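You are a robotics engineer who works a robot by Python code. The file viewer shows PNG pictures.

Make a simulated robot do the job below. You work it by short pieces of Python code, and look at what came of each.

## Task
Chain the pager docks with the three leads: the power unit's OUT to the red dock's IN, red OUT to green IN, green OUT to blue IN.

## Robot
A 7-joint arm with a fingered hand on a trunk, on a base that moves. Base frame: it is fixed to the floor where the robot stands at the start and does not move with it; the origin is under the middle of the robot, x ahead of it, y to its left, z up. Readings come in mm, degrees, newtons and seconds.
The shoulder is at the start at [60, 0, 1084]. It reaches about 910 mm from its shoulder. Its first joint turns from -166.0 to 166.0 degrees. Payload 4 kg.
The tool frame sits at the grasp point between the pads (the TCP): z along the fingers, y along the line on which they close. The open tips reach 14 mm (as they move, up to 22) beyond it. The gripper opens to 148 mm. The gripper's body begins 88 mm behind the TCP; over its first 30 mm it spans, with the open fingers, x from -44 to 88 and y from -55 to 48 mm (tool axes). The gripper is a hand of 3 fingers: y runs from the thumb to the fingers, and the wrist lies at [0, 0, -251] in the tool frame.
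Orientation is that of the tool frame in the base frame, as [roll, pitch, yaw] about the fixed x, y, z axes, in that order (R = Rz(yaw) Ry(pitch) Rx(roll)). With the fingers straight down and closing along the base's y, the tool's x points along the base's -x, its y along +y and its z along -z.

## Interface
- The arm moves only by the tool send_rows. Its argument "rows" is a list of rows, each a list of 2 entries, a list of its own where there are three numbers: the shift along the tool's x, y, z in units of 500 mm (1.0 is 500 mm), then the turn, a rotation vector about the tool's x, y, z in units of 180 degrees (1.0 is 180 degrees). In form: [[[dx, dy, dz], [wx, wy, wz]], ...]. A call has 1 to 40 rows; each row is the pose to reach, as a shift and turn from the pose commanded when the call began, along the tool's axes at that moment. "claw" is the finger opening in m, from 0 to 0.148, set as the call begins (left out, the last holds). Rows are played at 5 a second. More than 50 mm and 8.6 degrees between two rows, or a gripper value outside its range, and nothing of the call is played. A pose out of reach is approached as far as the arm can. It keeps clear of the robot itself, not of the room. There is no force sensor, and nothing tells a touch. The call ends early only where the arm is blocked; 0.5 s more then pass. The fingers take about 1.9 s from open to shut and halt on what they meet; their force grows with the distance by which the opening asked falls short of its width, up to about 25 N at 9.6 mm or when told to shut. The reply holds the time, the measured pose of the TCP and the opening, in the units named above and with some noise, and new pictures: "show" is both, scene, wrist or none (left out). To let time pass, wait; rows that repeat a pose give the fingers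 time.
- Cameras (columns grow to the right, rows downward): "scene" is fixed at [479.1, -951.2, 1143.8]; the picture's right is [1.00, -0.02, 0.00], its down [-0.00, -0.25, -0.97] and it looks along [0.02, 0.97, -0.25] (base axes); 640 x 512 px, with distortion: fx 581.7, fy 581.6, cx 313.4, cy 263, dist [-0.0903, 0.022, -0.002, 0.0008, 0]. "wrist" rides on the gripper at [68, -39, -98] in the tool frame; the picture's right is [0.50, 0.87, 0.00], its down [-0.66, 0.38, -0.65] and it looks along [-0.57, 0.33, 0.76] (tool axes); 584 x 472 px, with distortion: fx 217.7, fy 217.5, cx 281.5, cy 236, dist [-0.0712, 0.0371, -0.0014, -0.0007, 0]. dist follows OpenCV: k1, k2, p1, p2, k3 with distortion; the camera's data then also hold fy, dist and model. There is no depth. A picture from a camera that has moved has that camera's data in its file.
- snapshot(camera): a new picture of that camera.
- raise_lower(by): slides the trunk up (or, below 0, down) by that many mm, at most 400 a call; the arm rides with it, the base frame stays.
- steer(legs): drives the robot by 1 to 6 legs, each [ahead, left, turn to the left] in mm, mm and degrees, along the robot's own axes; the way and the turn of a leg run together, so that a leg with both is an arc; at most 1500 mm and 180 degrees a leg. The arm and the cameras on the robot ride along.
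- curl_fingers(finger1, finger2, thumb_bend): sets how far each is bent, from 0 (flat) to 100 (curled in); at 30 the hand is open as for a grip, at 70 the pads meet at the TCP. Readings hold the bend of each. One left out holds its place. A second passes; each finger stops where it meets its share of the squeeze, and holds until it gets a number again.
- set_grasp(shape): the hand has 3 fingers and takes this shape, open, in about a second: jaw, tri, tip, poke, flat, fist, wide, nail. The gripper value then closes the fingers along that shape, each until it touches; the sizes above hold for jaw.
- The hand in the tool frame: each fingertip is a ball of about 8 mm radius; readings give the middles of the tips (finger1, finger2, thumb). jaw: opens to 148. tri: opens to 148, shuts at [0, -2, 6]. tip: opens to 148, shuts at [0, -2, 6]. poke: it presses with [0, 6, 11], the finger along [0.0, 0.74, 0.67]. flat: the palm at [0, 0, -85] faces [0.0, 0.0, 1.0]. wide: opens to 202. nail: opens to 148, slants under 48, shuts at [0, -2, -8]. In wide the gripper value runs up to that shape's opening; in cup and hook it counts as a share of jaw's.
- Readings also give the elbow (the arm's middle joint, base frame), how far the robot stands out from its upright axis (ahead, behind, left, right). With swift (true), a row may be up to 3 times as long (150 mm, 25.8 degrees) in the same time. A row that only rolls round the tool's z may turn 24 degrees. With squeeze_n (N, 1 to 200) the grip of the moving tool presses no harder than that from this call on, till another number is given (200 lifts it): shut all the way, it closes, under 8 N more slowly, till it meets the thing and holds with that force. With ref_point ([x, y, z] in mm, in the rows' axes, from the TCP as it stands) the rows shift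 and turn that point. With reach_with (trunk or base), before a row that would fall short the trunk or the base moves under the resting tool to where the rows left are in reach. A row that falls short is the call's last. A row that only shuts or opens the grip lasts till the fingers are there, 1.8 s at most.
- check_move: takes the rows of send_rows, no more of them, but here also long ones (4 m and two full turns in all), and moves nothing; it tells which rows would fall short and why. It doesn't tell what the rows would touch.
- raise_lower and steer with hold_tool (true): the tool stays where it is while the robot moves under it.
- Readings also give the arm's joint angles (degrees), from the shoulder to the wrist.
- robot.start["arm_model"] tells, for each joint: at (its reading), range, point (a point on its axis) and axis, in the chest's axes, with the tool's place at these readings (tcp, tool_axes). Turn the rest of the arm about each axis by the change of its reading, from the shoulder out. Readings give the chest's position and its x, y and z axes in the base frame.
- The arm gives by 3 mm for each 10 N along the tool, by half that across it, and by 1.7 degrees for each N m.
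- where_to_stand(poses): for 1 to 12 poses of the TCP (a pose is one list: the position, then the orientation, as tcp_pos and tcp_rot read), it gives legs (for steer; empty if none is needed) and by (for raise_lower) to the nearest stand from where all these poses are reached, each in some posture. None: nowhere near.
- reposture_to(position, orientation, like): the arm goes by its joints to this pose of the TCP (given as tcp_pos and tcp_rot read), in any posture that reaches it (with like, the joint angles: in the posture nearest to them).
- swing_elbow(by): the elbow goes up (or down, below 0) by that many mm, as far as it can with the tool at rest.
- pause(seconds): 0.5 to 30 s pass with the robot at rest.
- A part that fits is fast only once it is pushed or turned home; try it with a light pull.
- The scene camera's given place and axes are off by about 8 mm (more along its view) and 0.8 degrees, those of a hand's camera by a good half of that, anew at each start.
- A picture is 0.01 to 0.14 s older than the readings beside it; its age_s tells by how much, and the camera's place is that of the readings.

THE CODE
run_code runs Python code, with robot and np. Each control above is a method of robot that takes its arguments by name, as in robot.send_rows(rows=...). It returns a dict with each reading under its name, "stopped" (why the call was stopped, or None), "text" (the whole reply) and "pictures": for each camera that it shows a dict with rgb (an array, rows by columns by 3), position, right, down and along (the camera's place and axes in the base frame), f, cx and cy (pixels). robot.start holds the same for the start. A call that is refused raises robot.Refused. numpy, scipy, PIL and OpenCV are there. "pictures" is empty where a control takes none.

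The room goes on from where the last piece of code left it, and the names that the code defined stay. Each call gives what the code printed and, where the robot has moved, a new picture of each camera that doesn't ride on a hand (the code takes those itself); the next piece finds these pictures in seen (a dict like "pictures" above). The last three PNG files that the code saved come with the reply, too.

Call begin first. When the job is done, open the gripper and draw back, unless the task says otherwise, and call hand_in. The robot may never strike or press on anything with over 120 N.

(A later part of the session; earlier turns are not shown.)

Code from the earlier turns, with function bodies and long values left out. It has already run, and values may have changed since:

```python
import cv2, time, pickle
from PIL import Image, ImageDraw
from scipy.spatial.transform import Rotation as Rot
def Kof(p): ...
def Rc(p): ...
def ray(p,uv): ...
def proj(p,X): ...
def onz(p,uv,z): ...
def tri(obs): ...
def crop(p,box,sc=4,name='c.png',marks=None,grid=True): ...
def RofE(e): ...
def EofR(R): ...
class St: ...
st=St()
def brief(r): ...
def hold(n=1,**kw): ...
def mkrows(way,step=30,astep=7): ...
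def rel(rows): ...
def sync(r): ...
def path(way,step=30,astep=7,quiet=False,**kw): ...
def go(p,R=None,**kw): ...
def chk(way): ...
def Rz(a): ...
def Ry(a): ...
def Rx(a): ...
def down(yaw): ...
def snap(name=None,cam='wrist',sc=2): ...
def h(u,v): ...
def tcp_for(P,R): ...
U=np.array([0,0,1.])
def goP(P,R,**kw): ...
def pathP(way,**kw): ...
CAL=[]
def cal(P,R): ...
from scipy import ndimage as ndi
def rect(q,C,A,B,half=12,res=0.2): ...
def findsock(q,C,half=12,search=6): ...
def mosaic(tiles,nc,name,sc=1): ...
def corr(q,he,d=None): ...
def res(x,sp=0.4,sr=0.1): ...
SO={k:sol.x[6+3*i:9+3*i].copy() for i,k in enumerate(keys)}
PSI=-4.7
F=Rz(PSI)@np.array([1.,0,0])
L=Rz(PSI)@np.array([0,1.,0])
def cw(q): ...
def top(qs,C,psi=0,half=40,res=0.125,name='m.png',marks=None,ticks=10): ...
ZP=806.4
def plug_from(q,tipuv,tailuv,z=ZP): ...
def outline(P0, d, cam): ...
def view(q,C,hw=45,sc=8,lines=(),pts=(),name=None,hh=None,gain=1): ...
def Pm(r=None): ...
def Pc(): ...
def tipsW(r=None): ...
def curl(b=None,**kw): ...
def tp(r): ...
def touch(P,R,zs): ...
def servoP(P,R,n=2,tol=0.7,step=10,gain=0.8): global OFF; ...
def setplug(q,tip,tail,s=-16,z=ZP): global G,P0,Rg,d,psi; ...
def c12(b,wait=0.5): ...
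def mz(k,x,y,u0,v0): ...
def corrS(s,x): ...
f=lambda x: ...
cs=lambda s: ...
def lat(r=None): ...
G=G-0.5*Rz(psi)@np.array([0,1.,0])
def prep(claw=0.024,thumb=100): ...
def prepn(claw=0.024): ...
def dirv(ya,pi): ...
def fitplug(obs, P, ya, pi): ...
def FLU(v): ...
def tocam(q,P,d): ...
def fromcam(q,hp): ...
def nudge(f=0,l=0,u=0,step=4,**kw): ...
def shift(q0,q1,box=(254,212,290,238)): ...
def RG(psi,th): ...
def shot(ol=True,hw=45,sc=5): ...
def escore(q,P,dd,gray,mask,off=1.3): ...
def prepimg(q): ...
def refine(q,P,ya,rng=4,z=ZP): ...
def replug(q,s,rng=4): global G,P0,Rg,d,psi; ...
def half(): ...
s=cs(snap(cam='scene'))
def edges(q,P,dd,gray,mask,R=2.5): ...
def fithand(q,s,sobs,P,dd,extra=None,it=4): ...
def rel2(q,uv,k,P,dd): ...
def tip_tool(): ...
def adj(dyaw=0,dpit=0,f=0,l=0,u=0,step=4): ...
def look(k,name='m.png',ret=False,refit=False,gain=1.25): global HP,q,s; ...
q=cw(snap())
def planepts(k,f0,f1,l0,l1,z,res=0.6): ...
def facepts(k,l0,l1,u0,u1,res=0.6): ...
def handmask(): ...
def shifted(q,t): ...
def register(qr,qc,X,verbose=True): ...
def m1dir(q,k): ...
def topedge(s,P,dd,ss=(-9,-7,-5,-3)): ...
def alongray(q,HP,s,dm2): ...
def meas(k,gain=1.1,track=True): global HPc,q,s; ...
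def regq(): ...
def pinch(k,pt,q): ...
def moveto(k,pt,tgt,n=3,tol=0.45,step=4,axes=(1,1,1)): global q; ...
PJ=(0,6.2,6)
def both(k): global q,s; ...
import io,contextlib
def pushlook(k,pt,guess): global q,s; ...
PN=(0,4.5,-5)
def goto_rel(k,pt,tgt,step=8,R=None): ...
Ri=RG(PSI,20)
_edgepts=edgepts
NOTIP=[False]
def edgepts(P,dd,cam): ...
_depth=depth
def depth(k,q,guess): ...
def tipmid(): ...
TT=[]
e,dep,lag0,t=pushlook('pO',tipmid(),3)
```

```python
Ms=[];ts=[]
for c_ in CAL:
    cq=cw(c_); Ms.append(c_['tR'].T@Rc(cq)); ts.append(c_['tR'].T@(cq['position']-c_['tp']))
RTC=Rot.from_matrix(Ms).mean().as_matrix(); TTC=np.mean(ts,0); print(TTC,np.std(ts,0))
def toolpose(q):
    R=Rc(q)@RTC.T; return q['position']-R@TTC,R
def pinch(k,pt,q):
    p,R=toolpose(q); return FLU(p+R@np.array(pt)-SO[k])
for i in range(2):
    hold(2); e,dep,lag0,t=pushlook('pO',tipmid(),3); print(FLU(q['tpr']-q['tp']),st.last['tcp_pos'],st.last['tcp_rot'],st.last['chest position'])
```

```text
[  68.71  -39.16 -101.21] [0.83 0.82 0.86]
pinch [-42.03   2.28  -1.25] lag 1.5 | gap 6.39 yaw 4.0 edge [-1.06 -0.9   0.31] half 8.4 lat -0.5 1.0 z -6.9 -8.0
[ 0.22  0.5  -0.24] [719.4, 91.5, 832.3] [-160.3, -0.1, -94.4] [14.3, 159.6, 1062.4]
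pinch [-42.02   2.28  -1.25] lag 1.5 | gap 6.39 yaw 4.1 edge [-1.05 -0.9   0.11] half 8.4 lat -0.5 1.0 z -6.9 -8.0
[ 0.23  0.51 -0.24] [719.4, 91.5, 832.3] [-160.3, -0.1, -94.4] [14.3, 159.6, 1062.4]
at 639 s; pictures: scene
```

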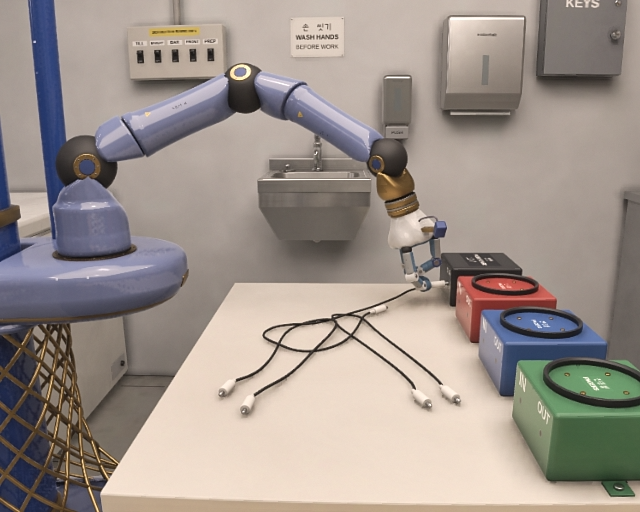

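```python
TT=[]
nudge(3,-0.7,0); hold(2); e,dep,lag0,t=pushlook('pO',tipmid(),3); TT.append(t)
hold(1,squeeze_n=200); c12(88); e,dep,lag,t=pushlook('pO',tipmid(),3); TT.append(t)
for i in range(2):
    nudge(1.5,np.clip(-0.5*(e[1]-.5),-1,1),np.clip(-0.5*(e[2]-0),-1,1)); hold(2); e,dep,lag,t=pushlook('pO',tipmid(),dep); TT.append(t)
mosaic([t[0] for t in TT[-4:]]+[t[1] for t in TT[-4:]],len(TT[-4:]),'m.png',0.75)
```

```text
pinch [-39.43   1.7    0.23] lag 1.8 | gap 6.03 yaw 4.0 edge [-1.04 -0.87  0.42] half 8.3 lat 0.7 -0.1 z -7.8 -8.1
c 88 [73.0, 73.0, 100.0] [[9.0, 5.0, -4.9], [-7.4, 3.6, -6.0]] [836.74 838.22]
pinch [-38.73   1.59  -2.04] lag 2.7 | gap 6.10 yaw 5.5 edge [-2.48 -1.13 -1.03] half 8.2 lat -0.2 -0.6 z -4.9 -6.0
pinch [-38.8    0.63  -2.65] lag 3.9 | gap 1.96 yaw 6.0 edge [-1.71 -1.11 -1.13] half 7.8 lat -0.2 1.0 z -4.9 -4.7
pinch [-38.24   1.25  -1.38] lag 3.9 | gap 1.85 yaw 5.2 edge [-1.11 -1.   -0.51] half 7.7 lat 1.4 0.9 z -5.8 -4.9
at 644 s; pictures: scene, m.png
```

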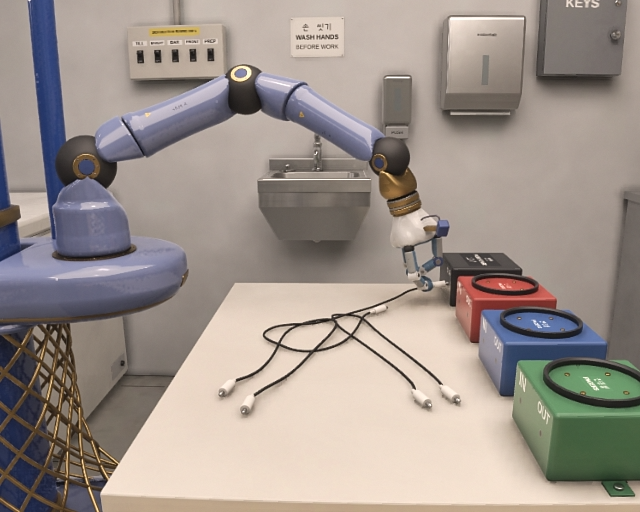

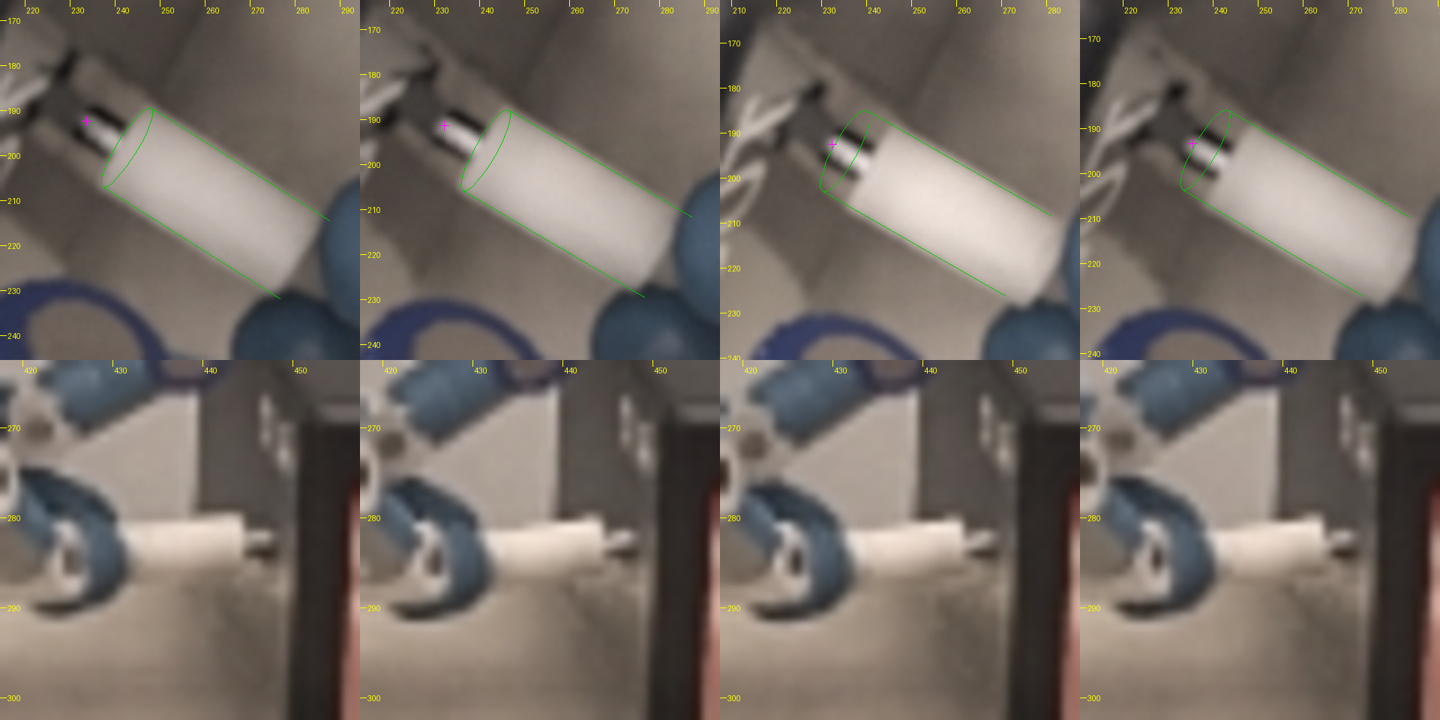

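```python
def tipcircles(q,r=8):
    p,R=toolpose(q); out=[]; t=np.linspace(0,2*np.pi,41)
    for tt in st.last['fingertips'][:2]:
        c=p+R@np.array(tt); v=c-q['position']; a=np.cross(v,U);a/=np.linalg.norm(a); b=np.cross(v,a); b/=np.linalg.norm(b)
        out.append(c+r*(np.cos(t)[:,None]*a+np.sin(t)[:,None]*b))
    return out
k='pO'
view(q,SO[k]-25*F,55,9,tipcircles(q)+outline(SO[k]-5.5*F,F,q['position'])[2:9],pts=[SO[k]],name='c.png',hh=45,gain=1.2)
view(s,SO[k]-22*F,22,20,outline(SO[k]-5.5*F,F,s['position'])[2:6],pts=[SO[k]],name='d.png',hh=14)
```

```text
at 644 s; pictures: c.png, d.png
```

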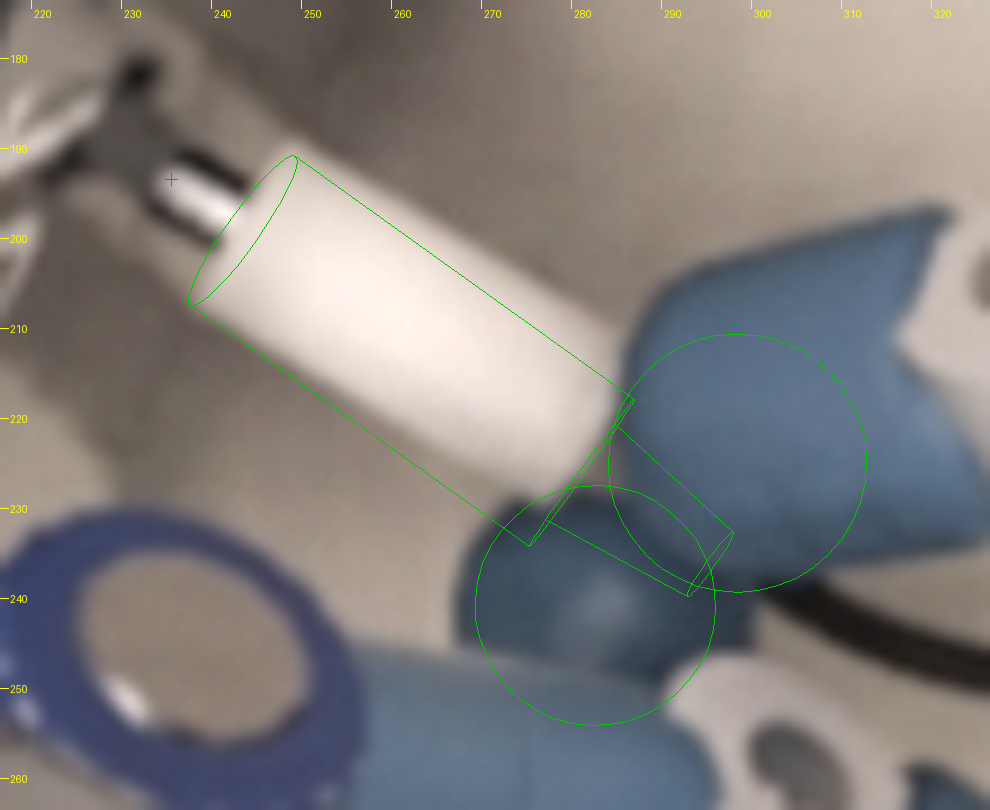

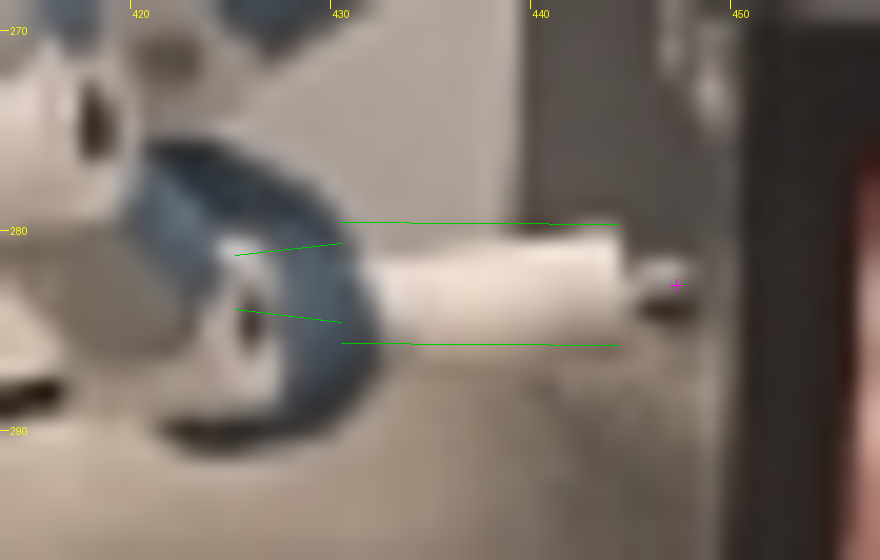

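```python
def prof(img,p,X):
    uv=proj(p,X.reshape(-1,3)); return ndi.map_coordinates(img,[uv[:,1],uv[:,0]],order=3,mode='nearest').reshape(X.shape[:-1])
def centroid_peak(t,g):
    i=g.argmax(); a=b=i
    while a>0 and g[a-1]>g[i]*.5: a-=1
    while b<len(g)-1 and g[b+1]>g[i]*.5: b+=1
    w=g[a:b+1]-g[i]*.5; return (t[a:b+1]*w).sum()/w.sum()
def plugstate(k,q,s):
    img=q['rgb'].astype(float).min(2); n=m1dir(q,k); v=SO[k]-q['position']; m=np.cross(n,F); m*=-np.sign(m@v)
    def sides(f):
        t=np.arange(-11,11,.1); X=SO[k]+np.array([f-1,f,f+1])[:,None,None]*F+t[None,:,None]*n; pr=prof(img,q,X).mean(0); g=np.gradient(pr)
        cs_=np.arange(-4.5,4.5,.1); sc=np.interp(cs_-5.6,t,g)-np.interp(cs_+5.6,t,g); return centroid_peak(cs_,sc)
    a=sides(-11); 
    t=np.arange(-12,2,.1); X=SO[k]+t[None,:,None]*F+np.array([(a*.6+o)*n+np.sqrt(5.6**2-o*o)*m for o in(-4.4,-3.9,3.9,4.4)])[:,None,:]
    pr=prof(img,q,X).mean(0); gap=-centroid_peak(t,-np.gradient(pr))
    b=sides(-gap-17); a=sides(-gap-4)
    te=topedge(s,SO[k]-gap*F,F,(-17,-15,-13,-5,-3.5,-2))
    return gap,a,b,te[:3].mean(),te[3:].mean()
def pushlook(k):
    global q,s
    q=regq(); s=cs(snap(cam='scene')); pt=tipmid(); e=pinch(k,pt,q); cmd=FLU(st.p+st.R@pt-SO[k]); gap,a,b,tr,tf=plugstate(k,q,s)
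    print('pinch',e,'lag %.1f | gap %.2f m1 front %.1f rear %.1f | m2 front %.1f rear %.1f'%((cmd-e)[0],gap,a,b,tf,tr),lat())
    return dict(e=e,gap=gap,lag=(cmd-e)[0],m1=b,m2=tr,m1f=a,m2f=tf,t=[view(q,SO[k]-16*F,40,6,outline(SO[k]-gap*F,F,q['position'])[2:4]+outline(SO[k]-gap*F,F,q['position'])[6:7],pts=[SO[k]]),view(s,SO[k]-18*F,20,12,outline(SO[k]-gap*F,F,s['position'])[2:4])])
def show(ms,n=4): mosaic([m['t'][0] for m in ms[-n:]]+[m['t'][1] for m in ms[-n:]],len(ms[-n:]),'m.png',0.75 if len(ms[-n:])>3 else 1)
ms=[pushlook('pO')]
for i in range(2):
    nudge(0,0.8,1.3); hold(2); ms.append(pushlook('pO'))
nudge(1.5); hold(2); ms.append(pushlook('pO'))
show(ms)
```

```text
pinch [-38.23   1.25  -1.38] lag 3.9 | gap 5.57 m1 front -0.8 rear -2.1 | m2 front -1.0 rear -2.4 half 7.7 lat 1.4 0.9 z -5.8 -4.9
pinch [-38.33   1.75  -0.02] lag 4.0 | gap 5.50 m1 front -0.5 rear -1.3 | m2 front -0.3 rear -1.6 half 7.7 lat 1.4 0.9 z -5.8 -4.9
pinch [-37.81   3.37   1.75] lag 3.5 | gap 4.72 m1 front 0.3 rear -0.0 | m2 front 0.4 rear -0.4 half 8.1 lat 1.4 0.2 z -5.8 -5.1
pinch [-36.6    2.89   1.39] lag 4.0 | gap 4.24 m1 front 0.1 rear -0.4 | m2 front 0.4 rear -0.9 half 8.2 lat 1.3 0.2 z -5.3 -5.1
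at 647 s; pictures: scene, m.png
```

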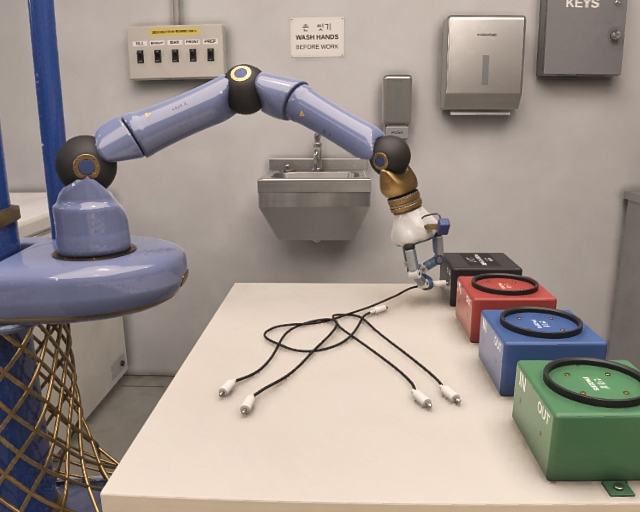

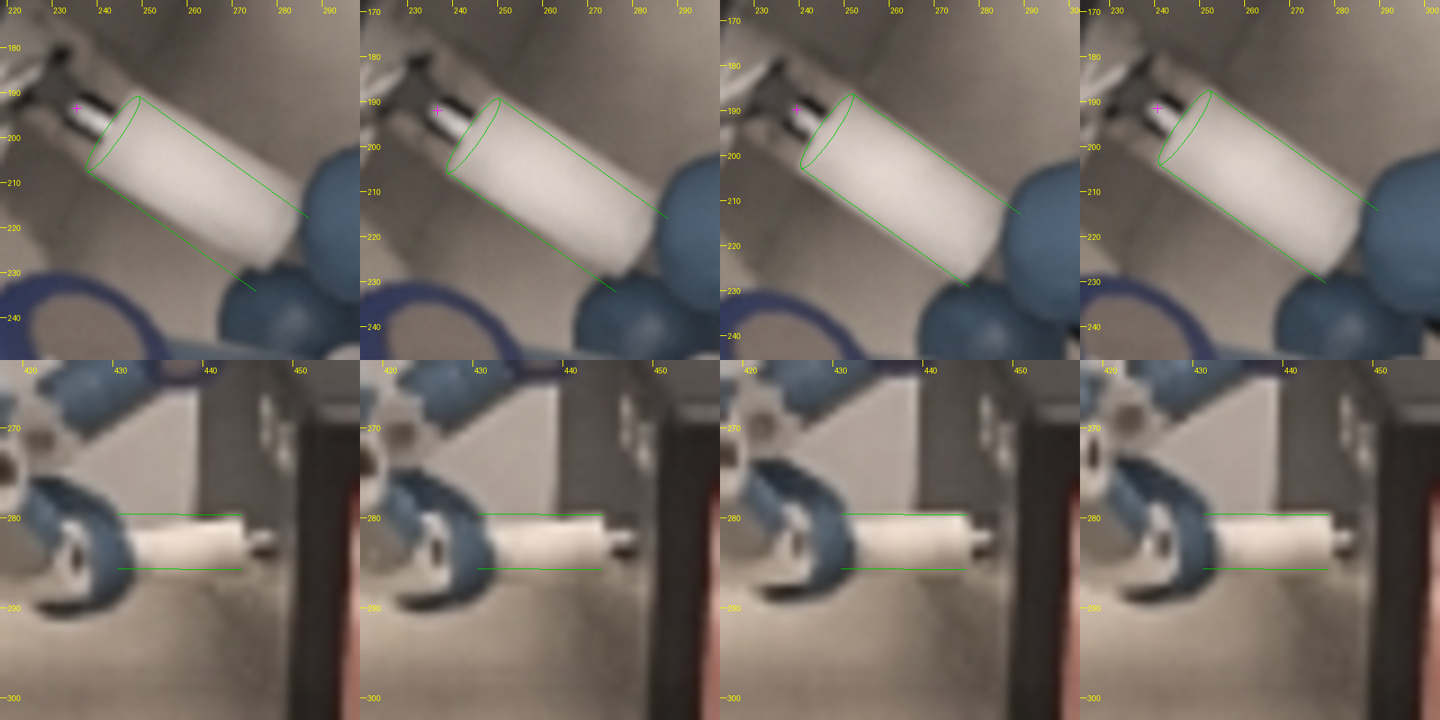

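```python
def lu(m1,m2,k):
    A=np.array([FLU(m1dir(q,k))[1:],FLU(m1dir(s,k))[1:]]); return np.linalg.solve(A,[m1,m2])
for i in range(7):
    m=ms[-1]; c=-0.6*lu(m['m1']-0.25,m['m2']+0.3,'pO')
    nudge(1.3,*np.clip(c,-.8,.8)); hold(2); ms.append(pushlook('pO'))
    if ms[-1]['gap']<0.6 or ms[-1]['lag']>7: break
show(ms)
```

```text
pinch [-36.32   3.49   1.  ] lag 3.8 | gap 3.89 m1 front 0.1 rear -0.4 | m2 front 0.4 rear -1.1 half 7.8 lat 2.8 1.1 z -5.3 -5.4
pinch [-36.     3.26   0.98] lag 4.8 | gap 3.77 m1 front 0.0 rear -0.4 | m2 front 0.4 rear -1.1 half 7.8 lat 2.8 1.1 z -5.3 -5.4
pinch [-35.27   3.09  -0.05] lag 4.3 | gap -1.73 m1 front -3.9 rear 0.0 | m2 front -1.9 rear 0.2 half 8.3 lat 3.0 3.5 z -3.1 -4.1
at 650 s; pictures: scene, m.png
```

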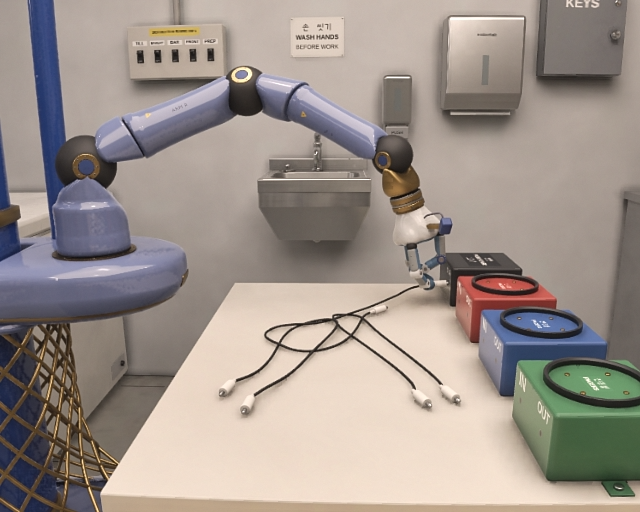

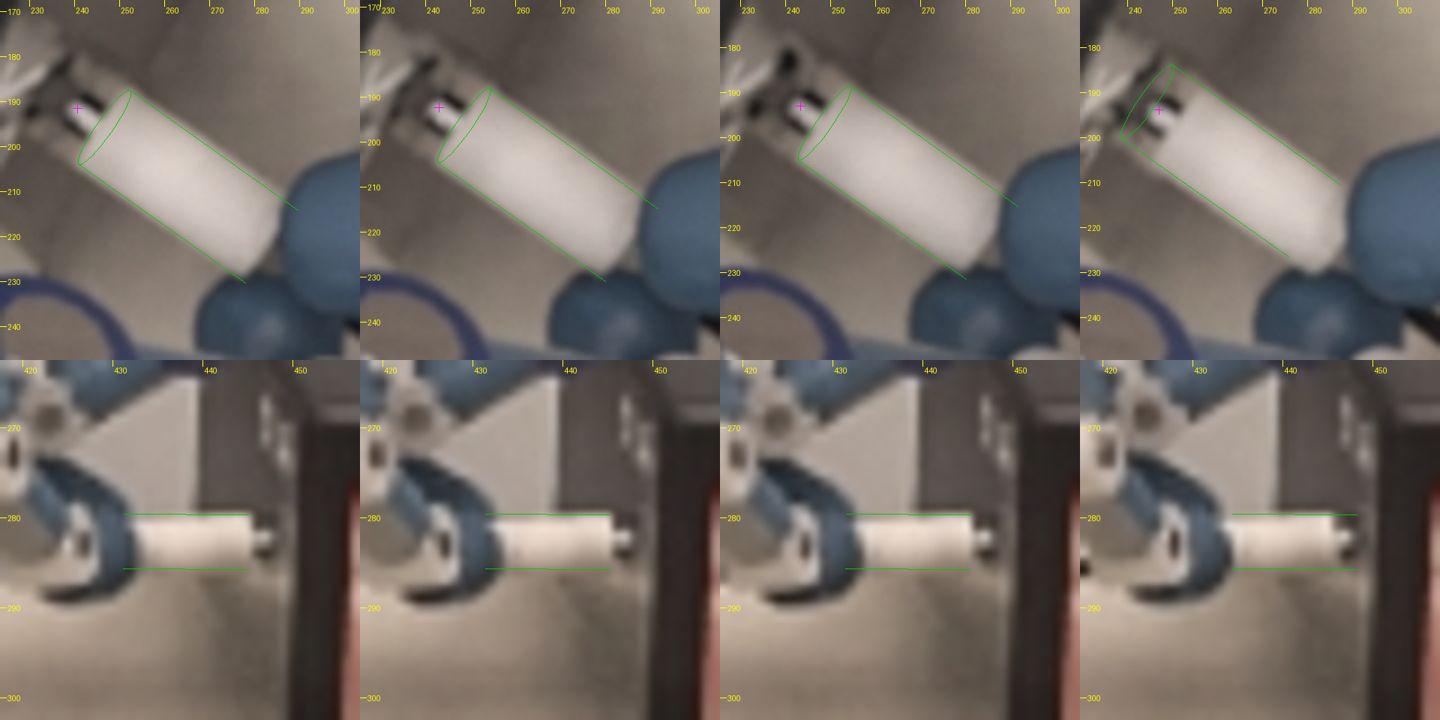

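```python
def plugstate(k,q,s):
    img=q['rgb'].astype(float).min(2); n=m1dir(q,k); v=SO[k]-q['position']; m=np.cross(n,F); m*=-np.sign(m@v)
    def sides(f):
        t=np.arange(-11,11,.1); X=SO[k]+np.array([f-1,f,f+1])[:,None,None]*F+t[None,:,None]*n; pr=prof(img,q,X).mean(0); g=np.gradient(pr)
        cs_=np.arange(-4.5,4.5,.1); sc=np.interp(cs_-5.6,t,g)-np.interp(cs_+5.6,t,g); return centroid_peak(cs_,sc)
    a=sides(-11)
    t=np.arange(-11,2,.1); X=SO[k]+t[None,:,None]*F+np.array([(a*.6+o)*n+np.sqrt(5.6**2-o*o)*m for o in(-4.2,-3.7,3.7,4.2)])[:,None,:]
    pr=prof(img,q,X).mean(0); hi=np.median(pr[:20]); lo=np.percentile(pr,15); i=np.argmax(pr<(hi*.62+lo*.38))
    w=np.abs(t-t[i])<1.2; gap=-centroid_peak(t[w],-np.gradient(pr)[w])
    b=sides(-gap-17); a=sides(-gap-4)
    te=topedge(s,SO[k]-gap*F,F,(-17,-15,-13,-5,-3.5,-2))
    return gap,a,b,te[:3].mean(),te[3:].mean()
ms=[pushlook('pO')]
for i in range(4):
    m=ms[-1]; c=-0.6*lu(m['m1']-0.25,m['m2']+0.3,'pO')
    nudge(1.3,*np.clip(c,-.8,.8)); hold(2); ms.append(pushlook('pO'))
    if ms[-1]['gap']<0.5 or ms[-1]['lag']>7.5: break
show(ms)
```

```text
pinch [-35.27   3.09  -0.05] lag 4.3 | gap 3.37 m1 front 0.3 rear 0.1 | m2 front 0.4 rear -0.8 half 8.3 lat 3.0 3.5 z -3.1 -4.1
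pinch [-34.75   3.34  -0.16] lag 5.0 | gap 3.31 m1 front 0.2 rear -0.0 | m2 front 0.4 rear -0.9 half 8.3 lat 3.0 3.5 z -3.1 -4.1
pinch [-31.5    3.53   1.2 ] lag 4.1 | gap 3.40 m1 front 0.4 rear 0.3 | m2 front 0.5 rear 0.1 half 8.4 lat 3.0 1.1 z -3.1 -5.2
pinch [-31.64   3.39   0.83] lag 5.1 | gap 3.13 m1 front 0.2 rear 0.0 | m2 front 0.5 rear -0.4 half 8.5 lat 3.0 1.9 z -3.1 -5.2
pinch [-30.86   3.43   0.79] lag 5.6 | gap 3.66 m1 front 0.2 rear 0.2 | m2 front 0.4 rear -0.6 half 8.6 lat 3.5 1.7 z -3.9 -3.9
at 653 s; pictures: scene, m.png
```

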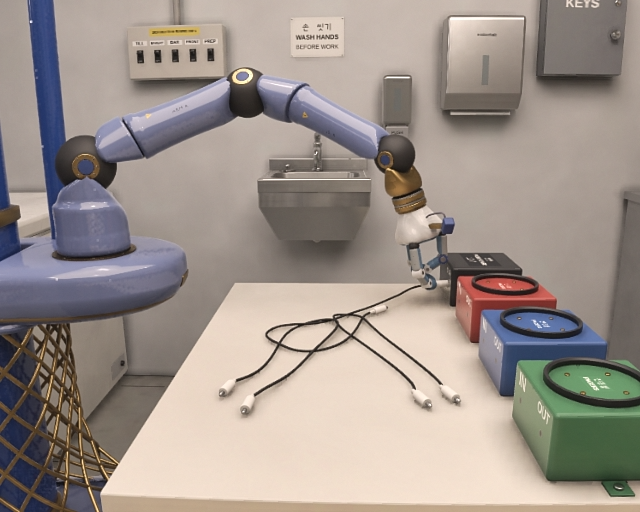

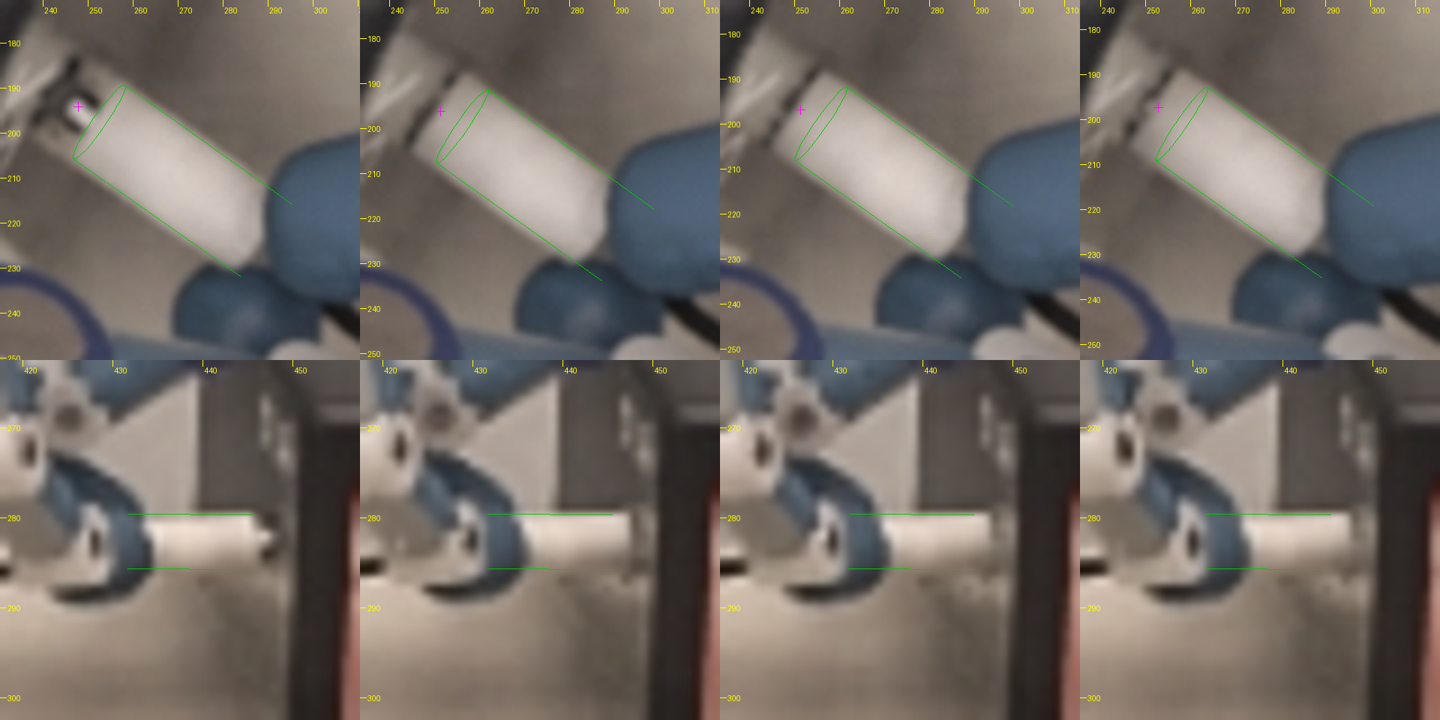

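```python
ms=[]
nudge(-6,step=2); hold(1); ms.append(pushlook('pO'))
nudge(-4,step=2); hold(1); ms.append(pushlook('pO'))
c12(60); hold(1); ms.append(pushlook('pO'))
nudge(-3,0,25,step=6); hold(1); ms.append(pushlook('pO'))
show(ms)
nudge(-30,-30,30,step=15); hold(1); q=cw(snap('f1'))
```

```text
pinch [-31.17   3.1    1.86] lag 2.5 | gap 3.61 m1 front 0.3 rear 0.2 | m2 front 0.5 rear 0.4 half 8.7 lat 0.6 -0.7 z -4.8 -4.2
pinch [-31.34   3.32   3.36] lag 1.0 | gap 3.61 m1 front 0.7 rear 0.8 | m2 front 0.7 rear 0.7 half 8.4 lat -1.7 -2.7 z -4.5 -5.3
c 60 [60.0, 60.0, 100.0] [[22.5, 12.7, 4.8], [-23.2, 12.8, 5.5]] [830.48 829.79]
pinch [-37.45   4.07  -9.72] lag 0.7 | gap 3.52 m1 front 0.7 rear 1.0 | m2 front 0.7 rear 0.7 half 22.9 lat -0.3 -0.5 z 4.8 5.5
pinch [-40.6    3.71  16.74] lag 0.9 | gap 3.73 m1 front 1.1 rear 1.4 | m2 front 0.8 rear 0.7 half 22.9 lat -0.3 -0.5 z 4.8 5.5
at 661 s; pictures: scene, m.png, f1.png
```

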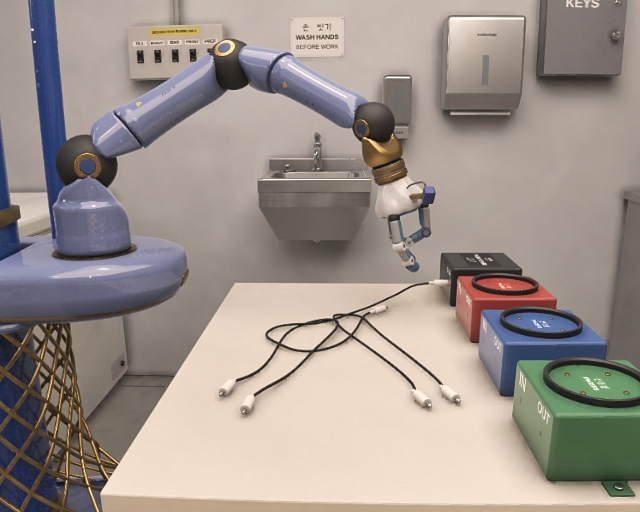

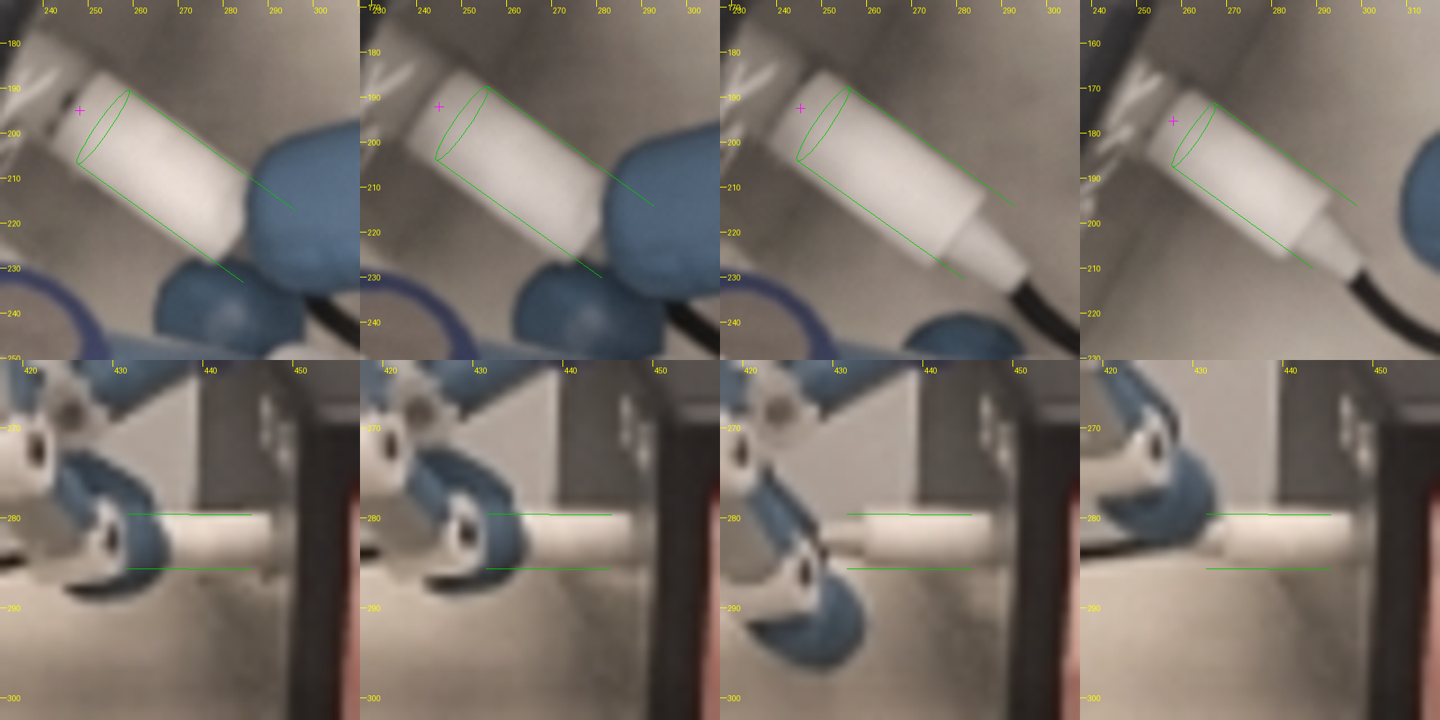

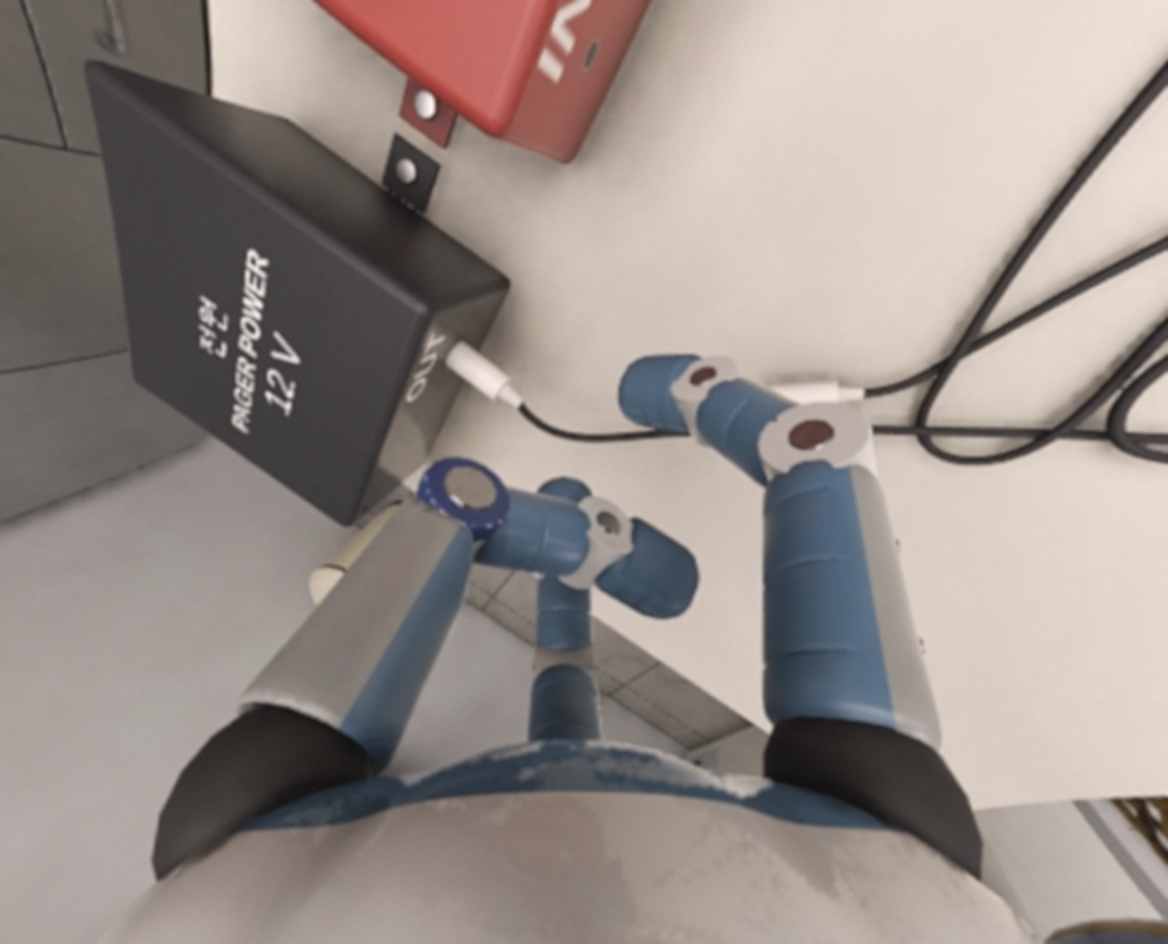

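```python
goP((600,0,950),RG(PSI,10))
hold(1,squeeze_n=200); robot.curl_fingers(finger1=50,finger2=50); robot.set_grasp(shape='jaw'); hold(3,claw=0.148)
r=robot.reposture_to(position=[580,-30,960],orientation=list(map(float,EofR(down(-30)))),like=[10,40,-10,85,10,55,-60]); brief(r); sync(r)
q1=cw(snap('f1'))
def ortho(qs,name,x0=300,x1=790,y0=-480,y1=240,res=0.6,z=803):
    xs=np.arange(x1,x0,-res);ys=np.arange(y1,y0,-res);X=np.stack(np.broadcast_arrays(xs[:,None],ys[None,:],z),-1).reshape(-1,3).astype(float)
    best=np.full(len(X),1e9);out=np.zeros((len(X),3),np.uint8)
    for p in qs:
        uv=proj(p,X); Xc=(X-p['position'])@Rc(p); H,W=p['rgb'].shape[:2]
        ok=(Xc[:,2]>20)&(np.abs(Xc[:,0]/Xc[:,2])<1.5)&(np.abs(Xc[:,1]/Xc[:,2])<1.3)&(uv[:,0]>0)&(uv[:,0]<W-1)&(uv[:,1]>0)&(uv[:,1]<H-1)
        if W==584: ok&=(uv[:,1]<120)|((uv[:,0]>185)&(uv[:,0]<385)&(uv[:,1]<283))|((uv[:,0]>160)&(uv[:,0]<405)&(uv[:,1]<240))
        dist=np.linalg.norm(Xc,axis=1)**2/(p['position'][2]-z)/p['f']; ok&=dist<best; best[ok]=dist[ok]
        im=cv2.remap(p['rgb'],uv[:,0].reshape(len(xs),-1).astype(np.float32),uv[:,1].reshape(len(xs),-1).astype(np.float32),cv2.INTER_LINEAR).reshape(-1,3); out[ok]=im[ok]
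    im=out.reshape(len(xs),len(ys),3).copy()
    for x in range(int(np.ceil(x0/50))*50,x1,50):
        for y in range(int(np.ceil(y0/50))*50,y1,50): cv2.circle(im,(int((y1-y)/res),int((x1-x)/res)),2,(255,0,255),-1)
        cv2.putText(im,str(x),(2,int((x1-x)/res)+4),0,.4,(255,0,255),1)
    for y in range(int(np.ceil(y0/50))*50,y1,50): cv2.putText(im,str(y),(int((y1-y)/res)-12,len(xs)-5),0,.4,(255,0,255),1)
    Image.fromarray(im).save(name)
go((480,-120,960),down(-30)); hold(1); q2=cw(snap())
go((560,-230,960),down(-30)); hold(1); q3=cw(snap())
ortho([q1,q2,q3,cs(snap(cam='scene'))],'m.png')
```

```text
at [607.7, 0.9, 951.5] [-169.9, 0.0, -94.6] err [2.25 1.35 2.57] 0.14 gap 37.4 J [-18.0, 45.5, -56.6, 86.5, 46.7, 62.0, 137.0]
t 669.0 pos [579.1, -30.5, 960.2] rot [180.0, 0.1, 150.0] gap 146.6 stop None J [22.9, 36.6, 3.6, 77.8, -2.4, 65.6, -78.9]
at [479.7, -122.4, 960.8] [179.9, 0.1, 150.0] err [-0.3 -2.4  0.8] 0.14 gap 146.6 J [36.3, 28.7, 2.1, 91.2, -1.0, 60.1, -93.8]
at [559.5, -230.1, 956.5] [-180.0, -0.2, 150.0] err [-0.5 -0.1 -3.5] 0.2 gap 146.6 J [39.5, 55.3, 1.7, 44.1, -1.4, 80.8, -98.1]
at 673 s; pictures: scene, f1.png, m.png
```

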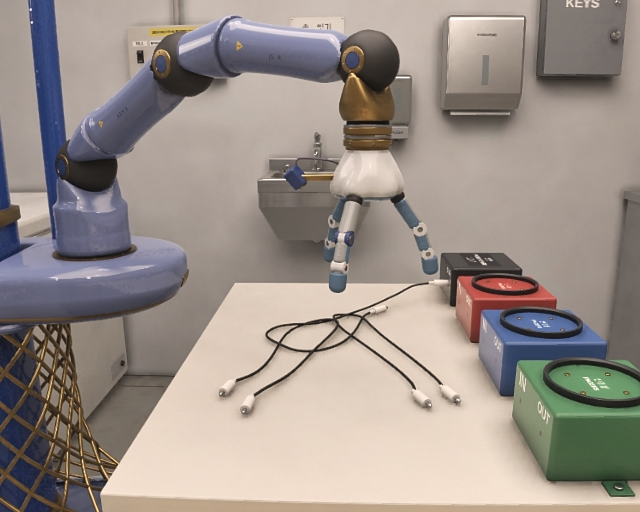

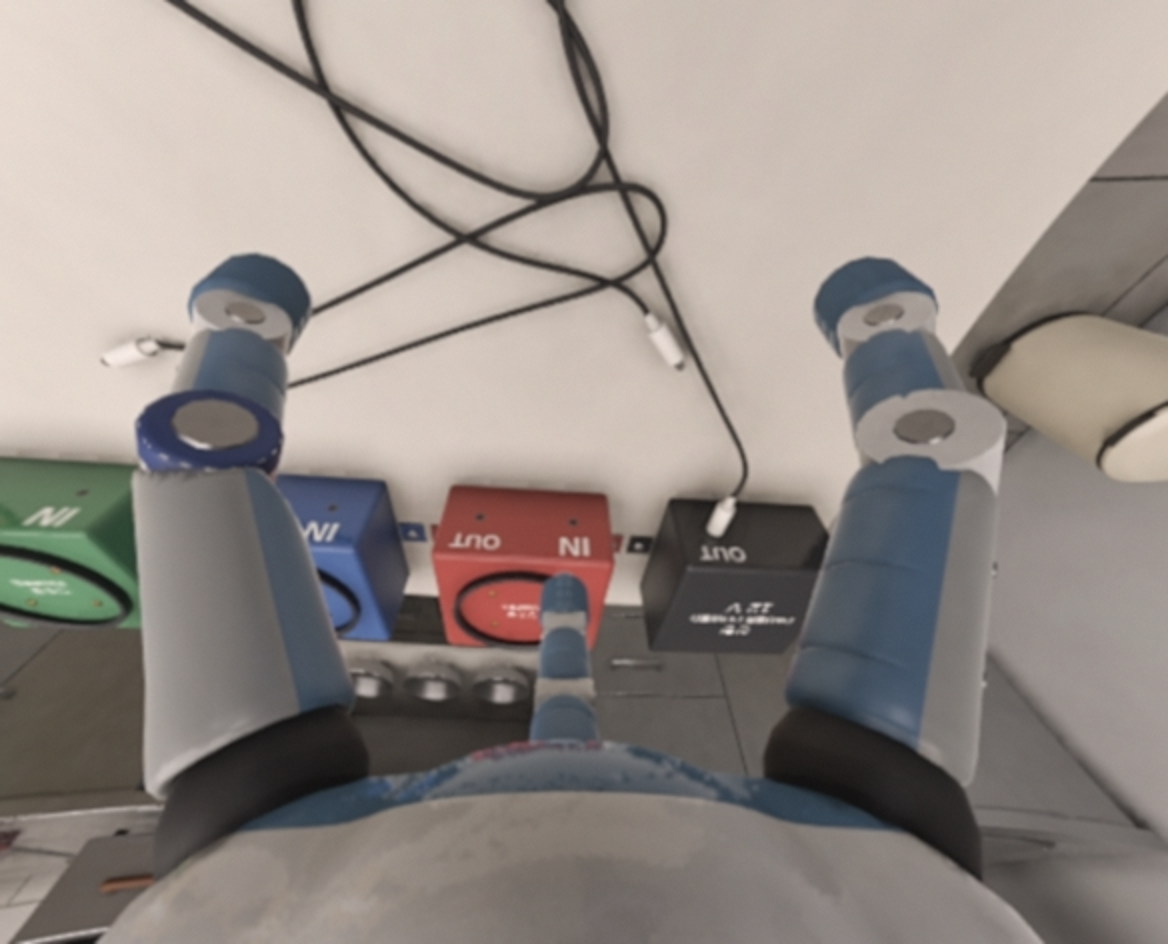

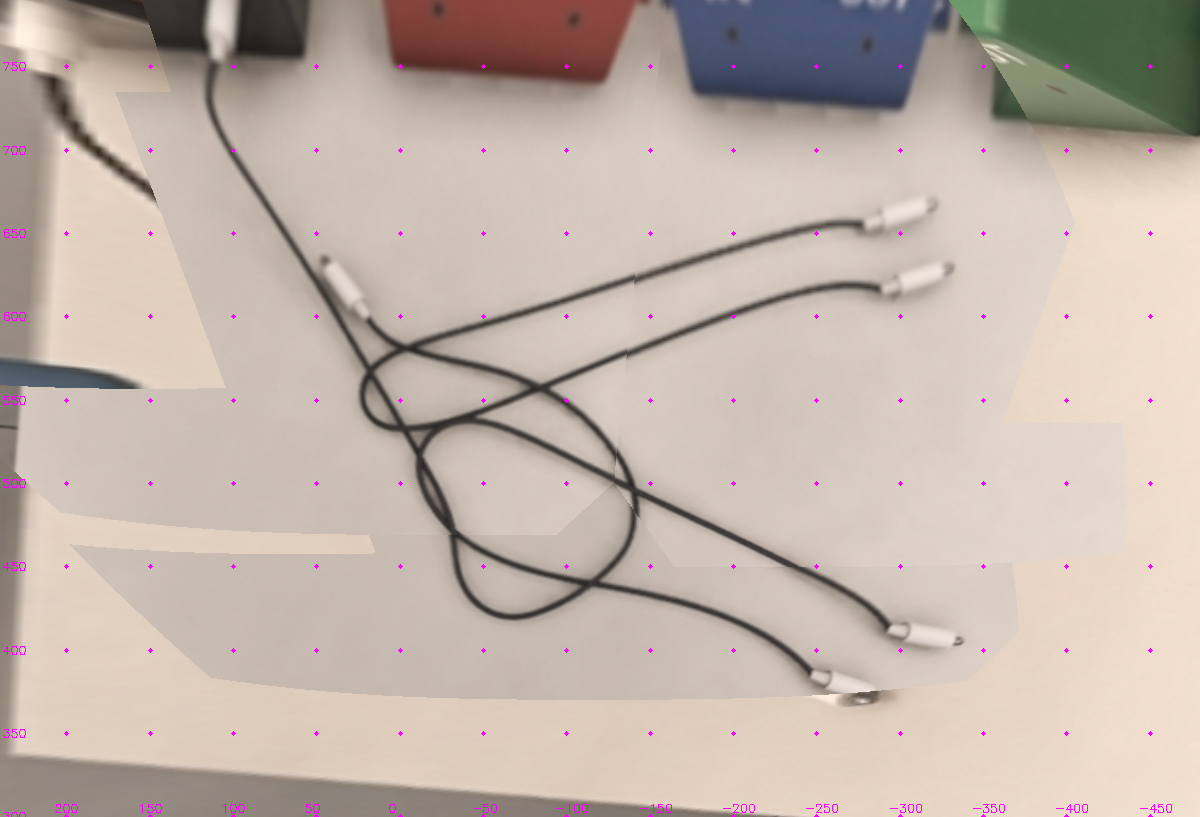

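```python
r=robot.steer(legs=[[-5,-100,0]]); sync(r)
robot.set_grasp(shape='nail'); hold(3,claw=0.048)
go((600,0,930),down(0))
go((630,10,850),down(0)); hold(1); qa=cw(snap('f1'))
go((625,45,850),down(40)); hold(1); qb=cw(snap('f2'))
P0=np.array([626.,40,ZP]);psi=37
replug(qb,-13,5); replug(qa,-13,2)
top([qa,qb],G,psi,half=60,res=0.2)
```

```text
at [600.4, -1.6, 928.8] [179.9, 0.1, 179.8] err [ 0.4 -1.6 -1.2] 0.24 gap 48.5 J [13.9, 37.9, 11.0, 81.8, -7.8, 60.9, -91.0]
at [630.4, 8.4, 849.2] [179.8, 0.1, 179.8] err [ 0.4 -1.6 -0.8] 0.3 gap 48.5 J [11.5, 49.3, 10.2, 76.1, -9.3, 55.4, -89.1]
at [627.0, 45.0, 849.1] [-179.8, 0.0, -139.8] err [ 2.   0.  -0.9] 0.28 gap 48.5 J [13.5, 49.3, 19.5, 78.4, -18.0, 55.3, -120.0]
refine: moved [0.68 2.12 0.  ] dyaw 0.0 score 33.0
plug [626.68  42.12 806.4 ] 37.0
refine: moved [ 0.34 -0.65  0.  ] dyaw -0.1 score 20.0
plug [627.02  41.47 806.4 ] 37.0
at 683 s; pictures: scene, f1.png, f2.png, m.png
```

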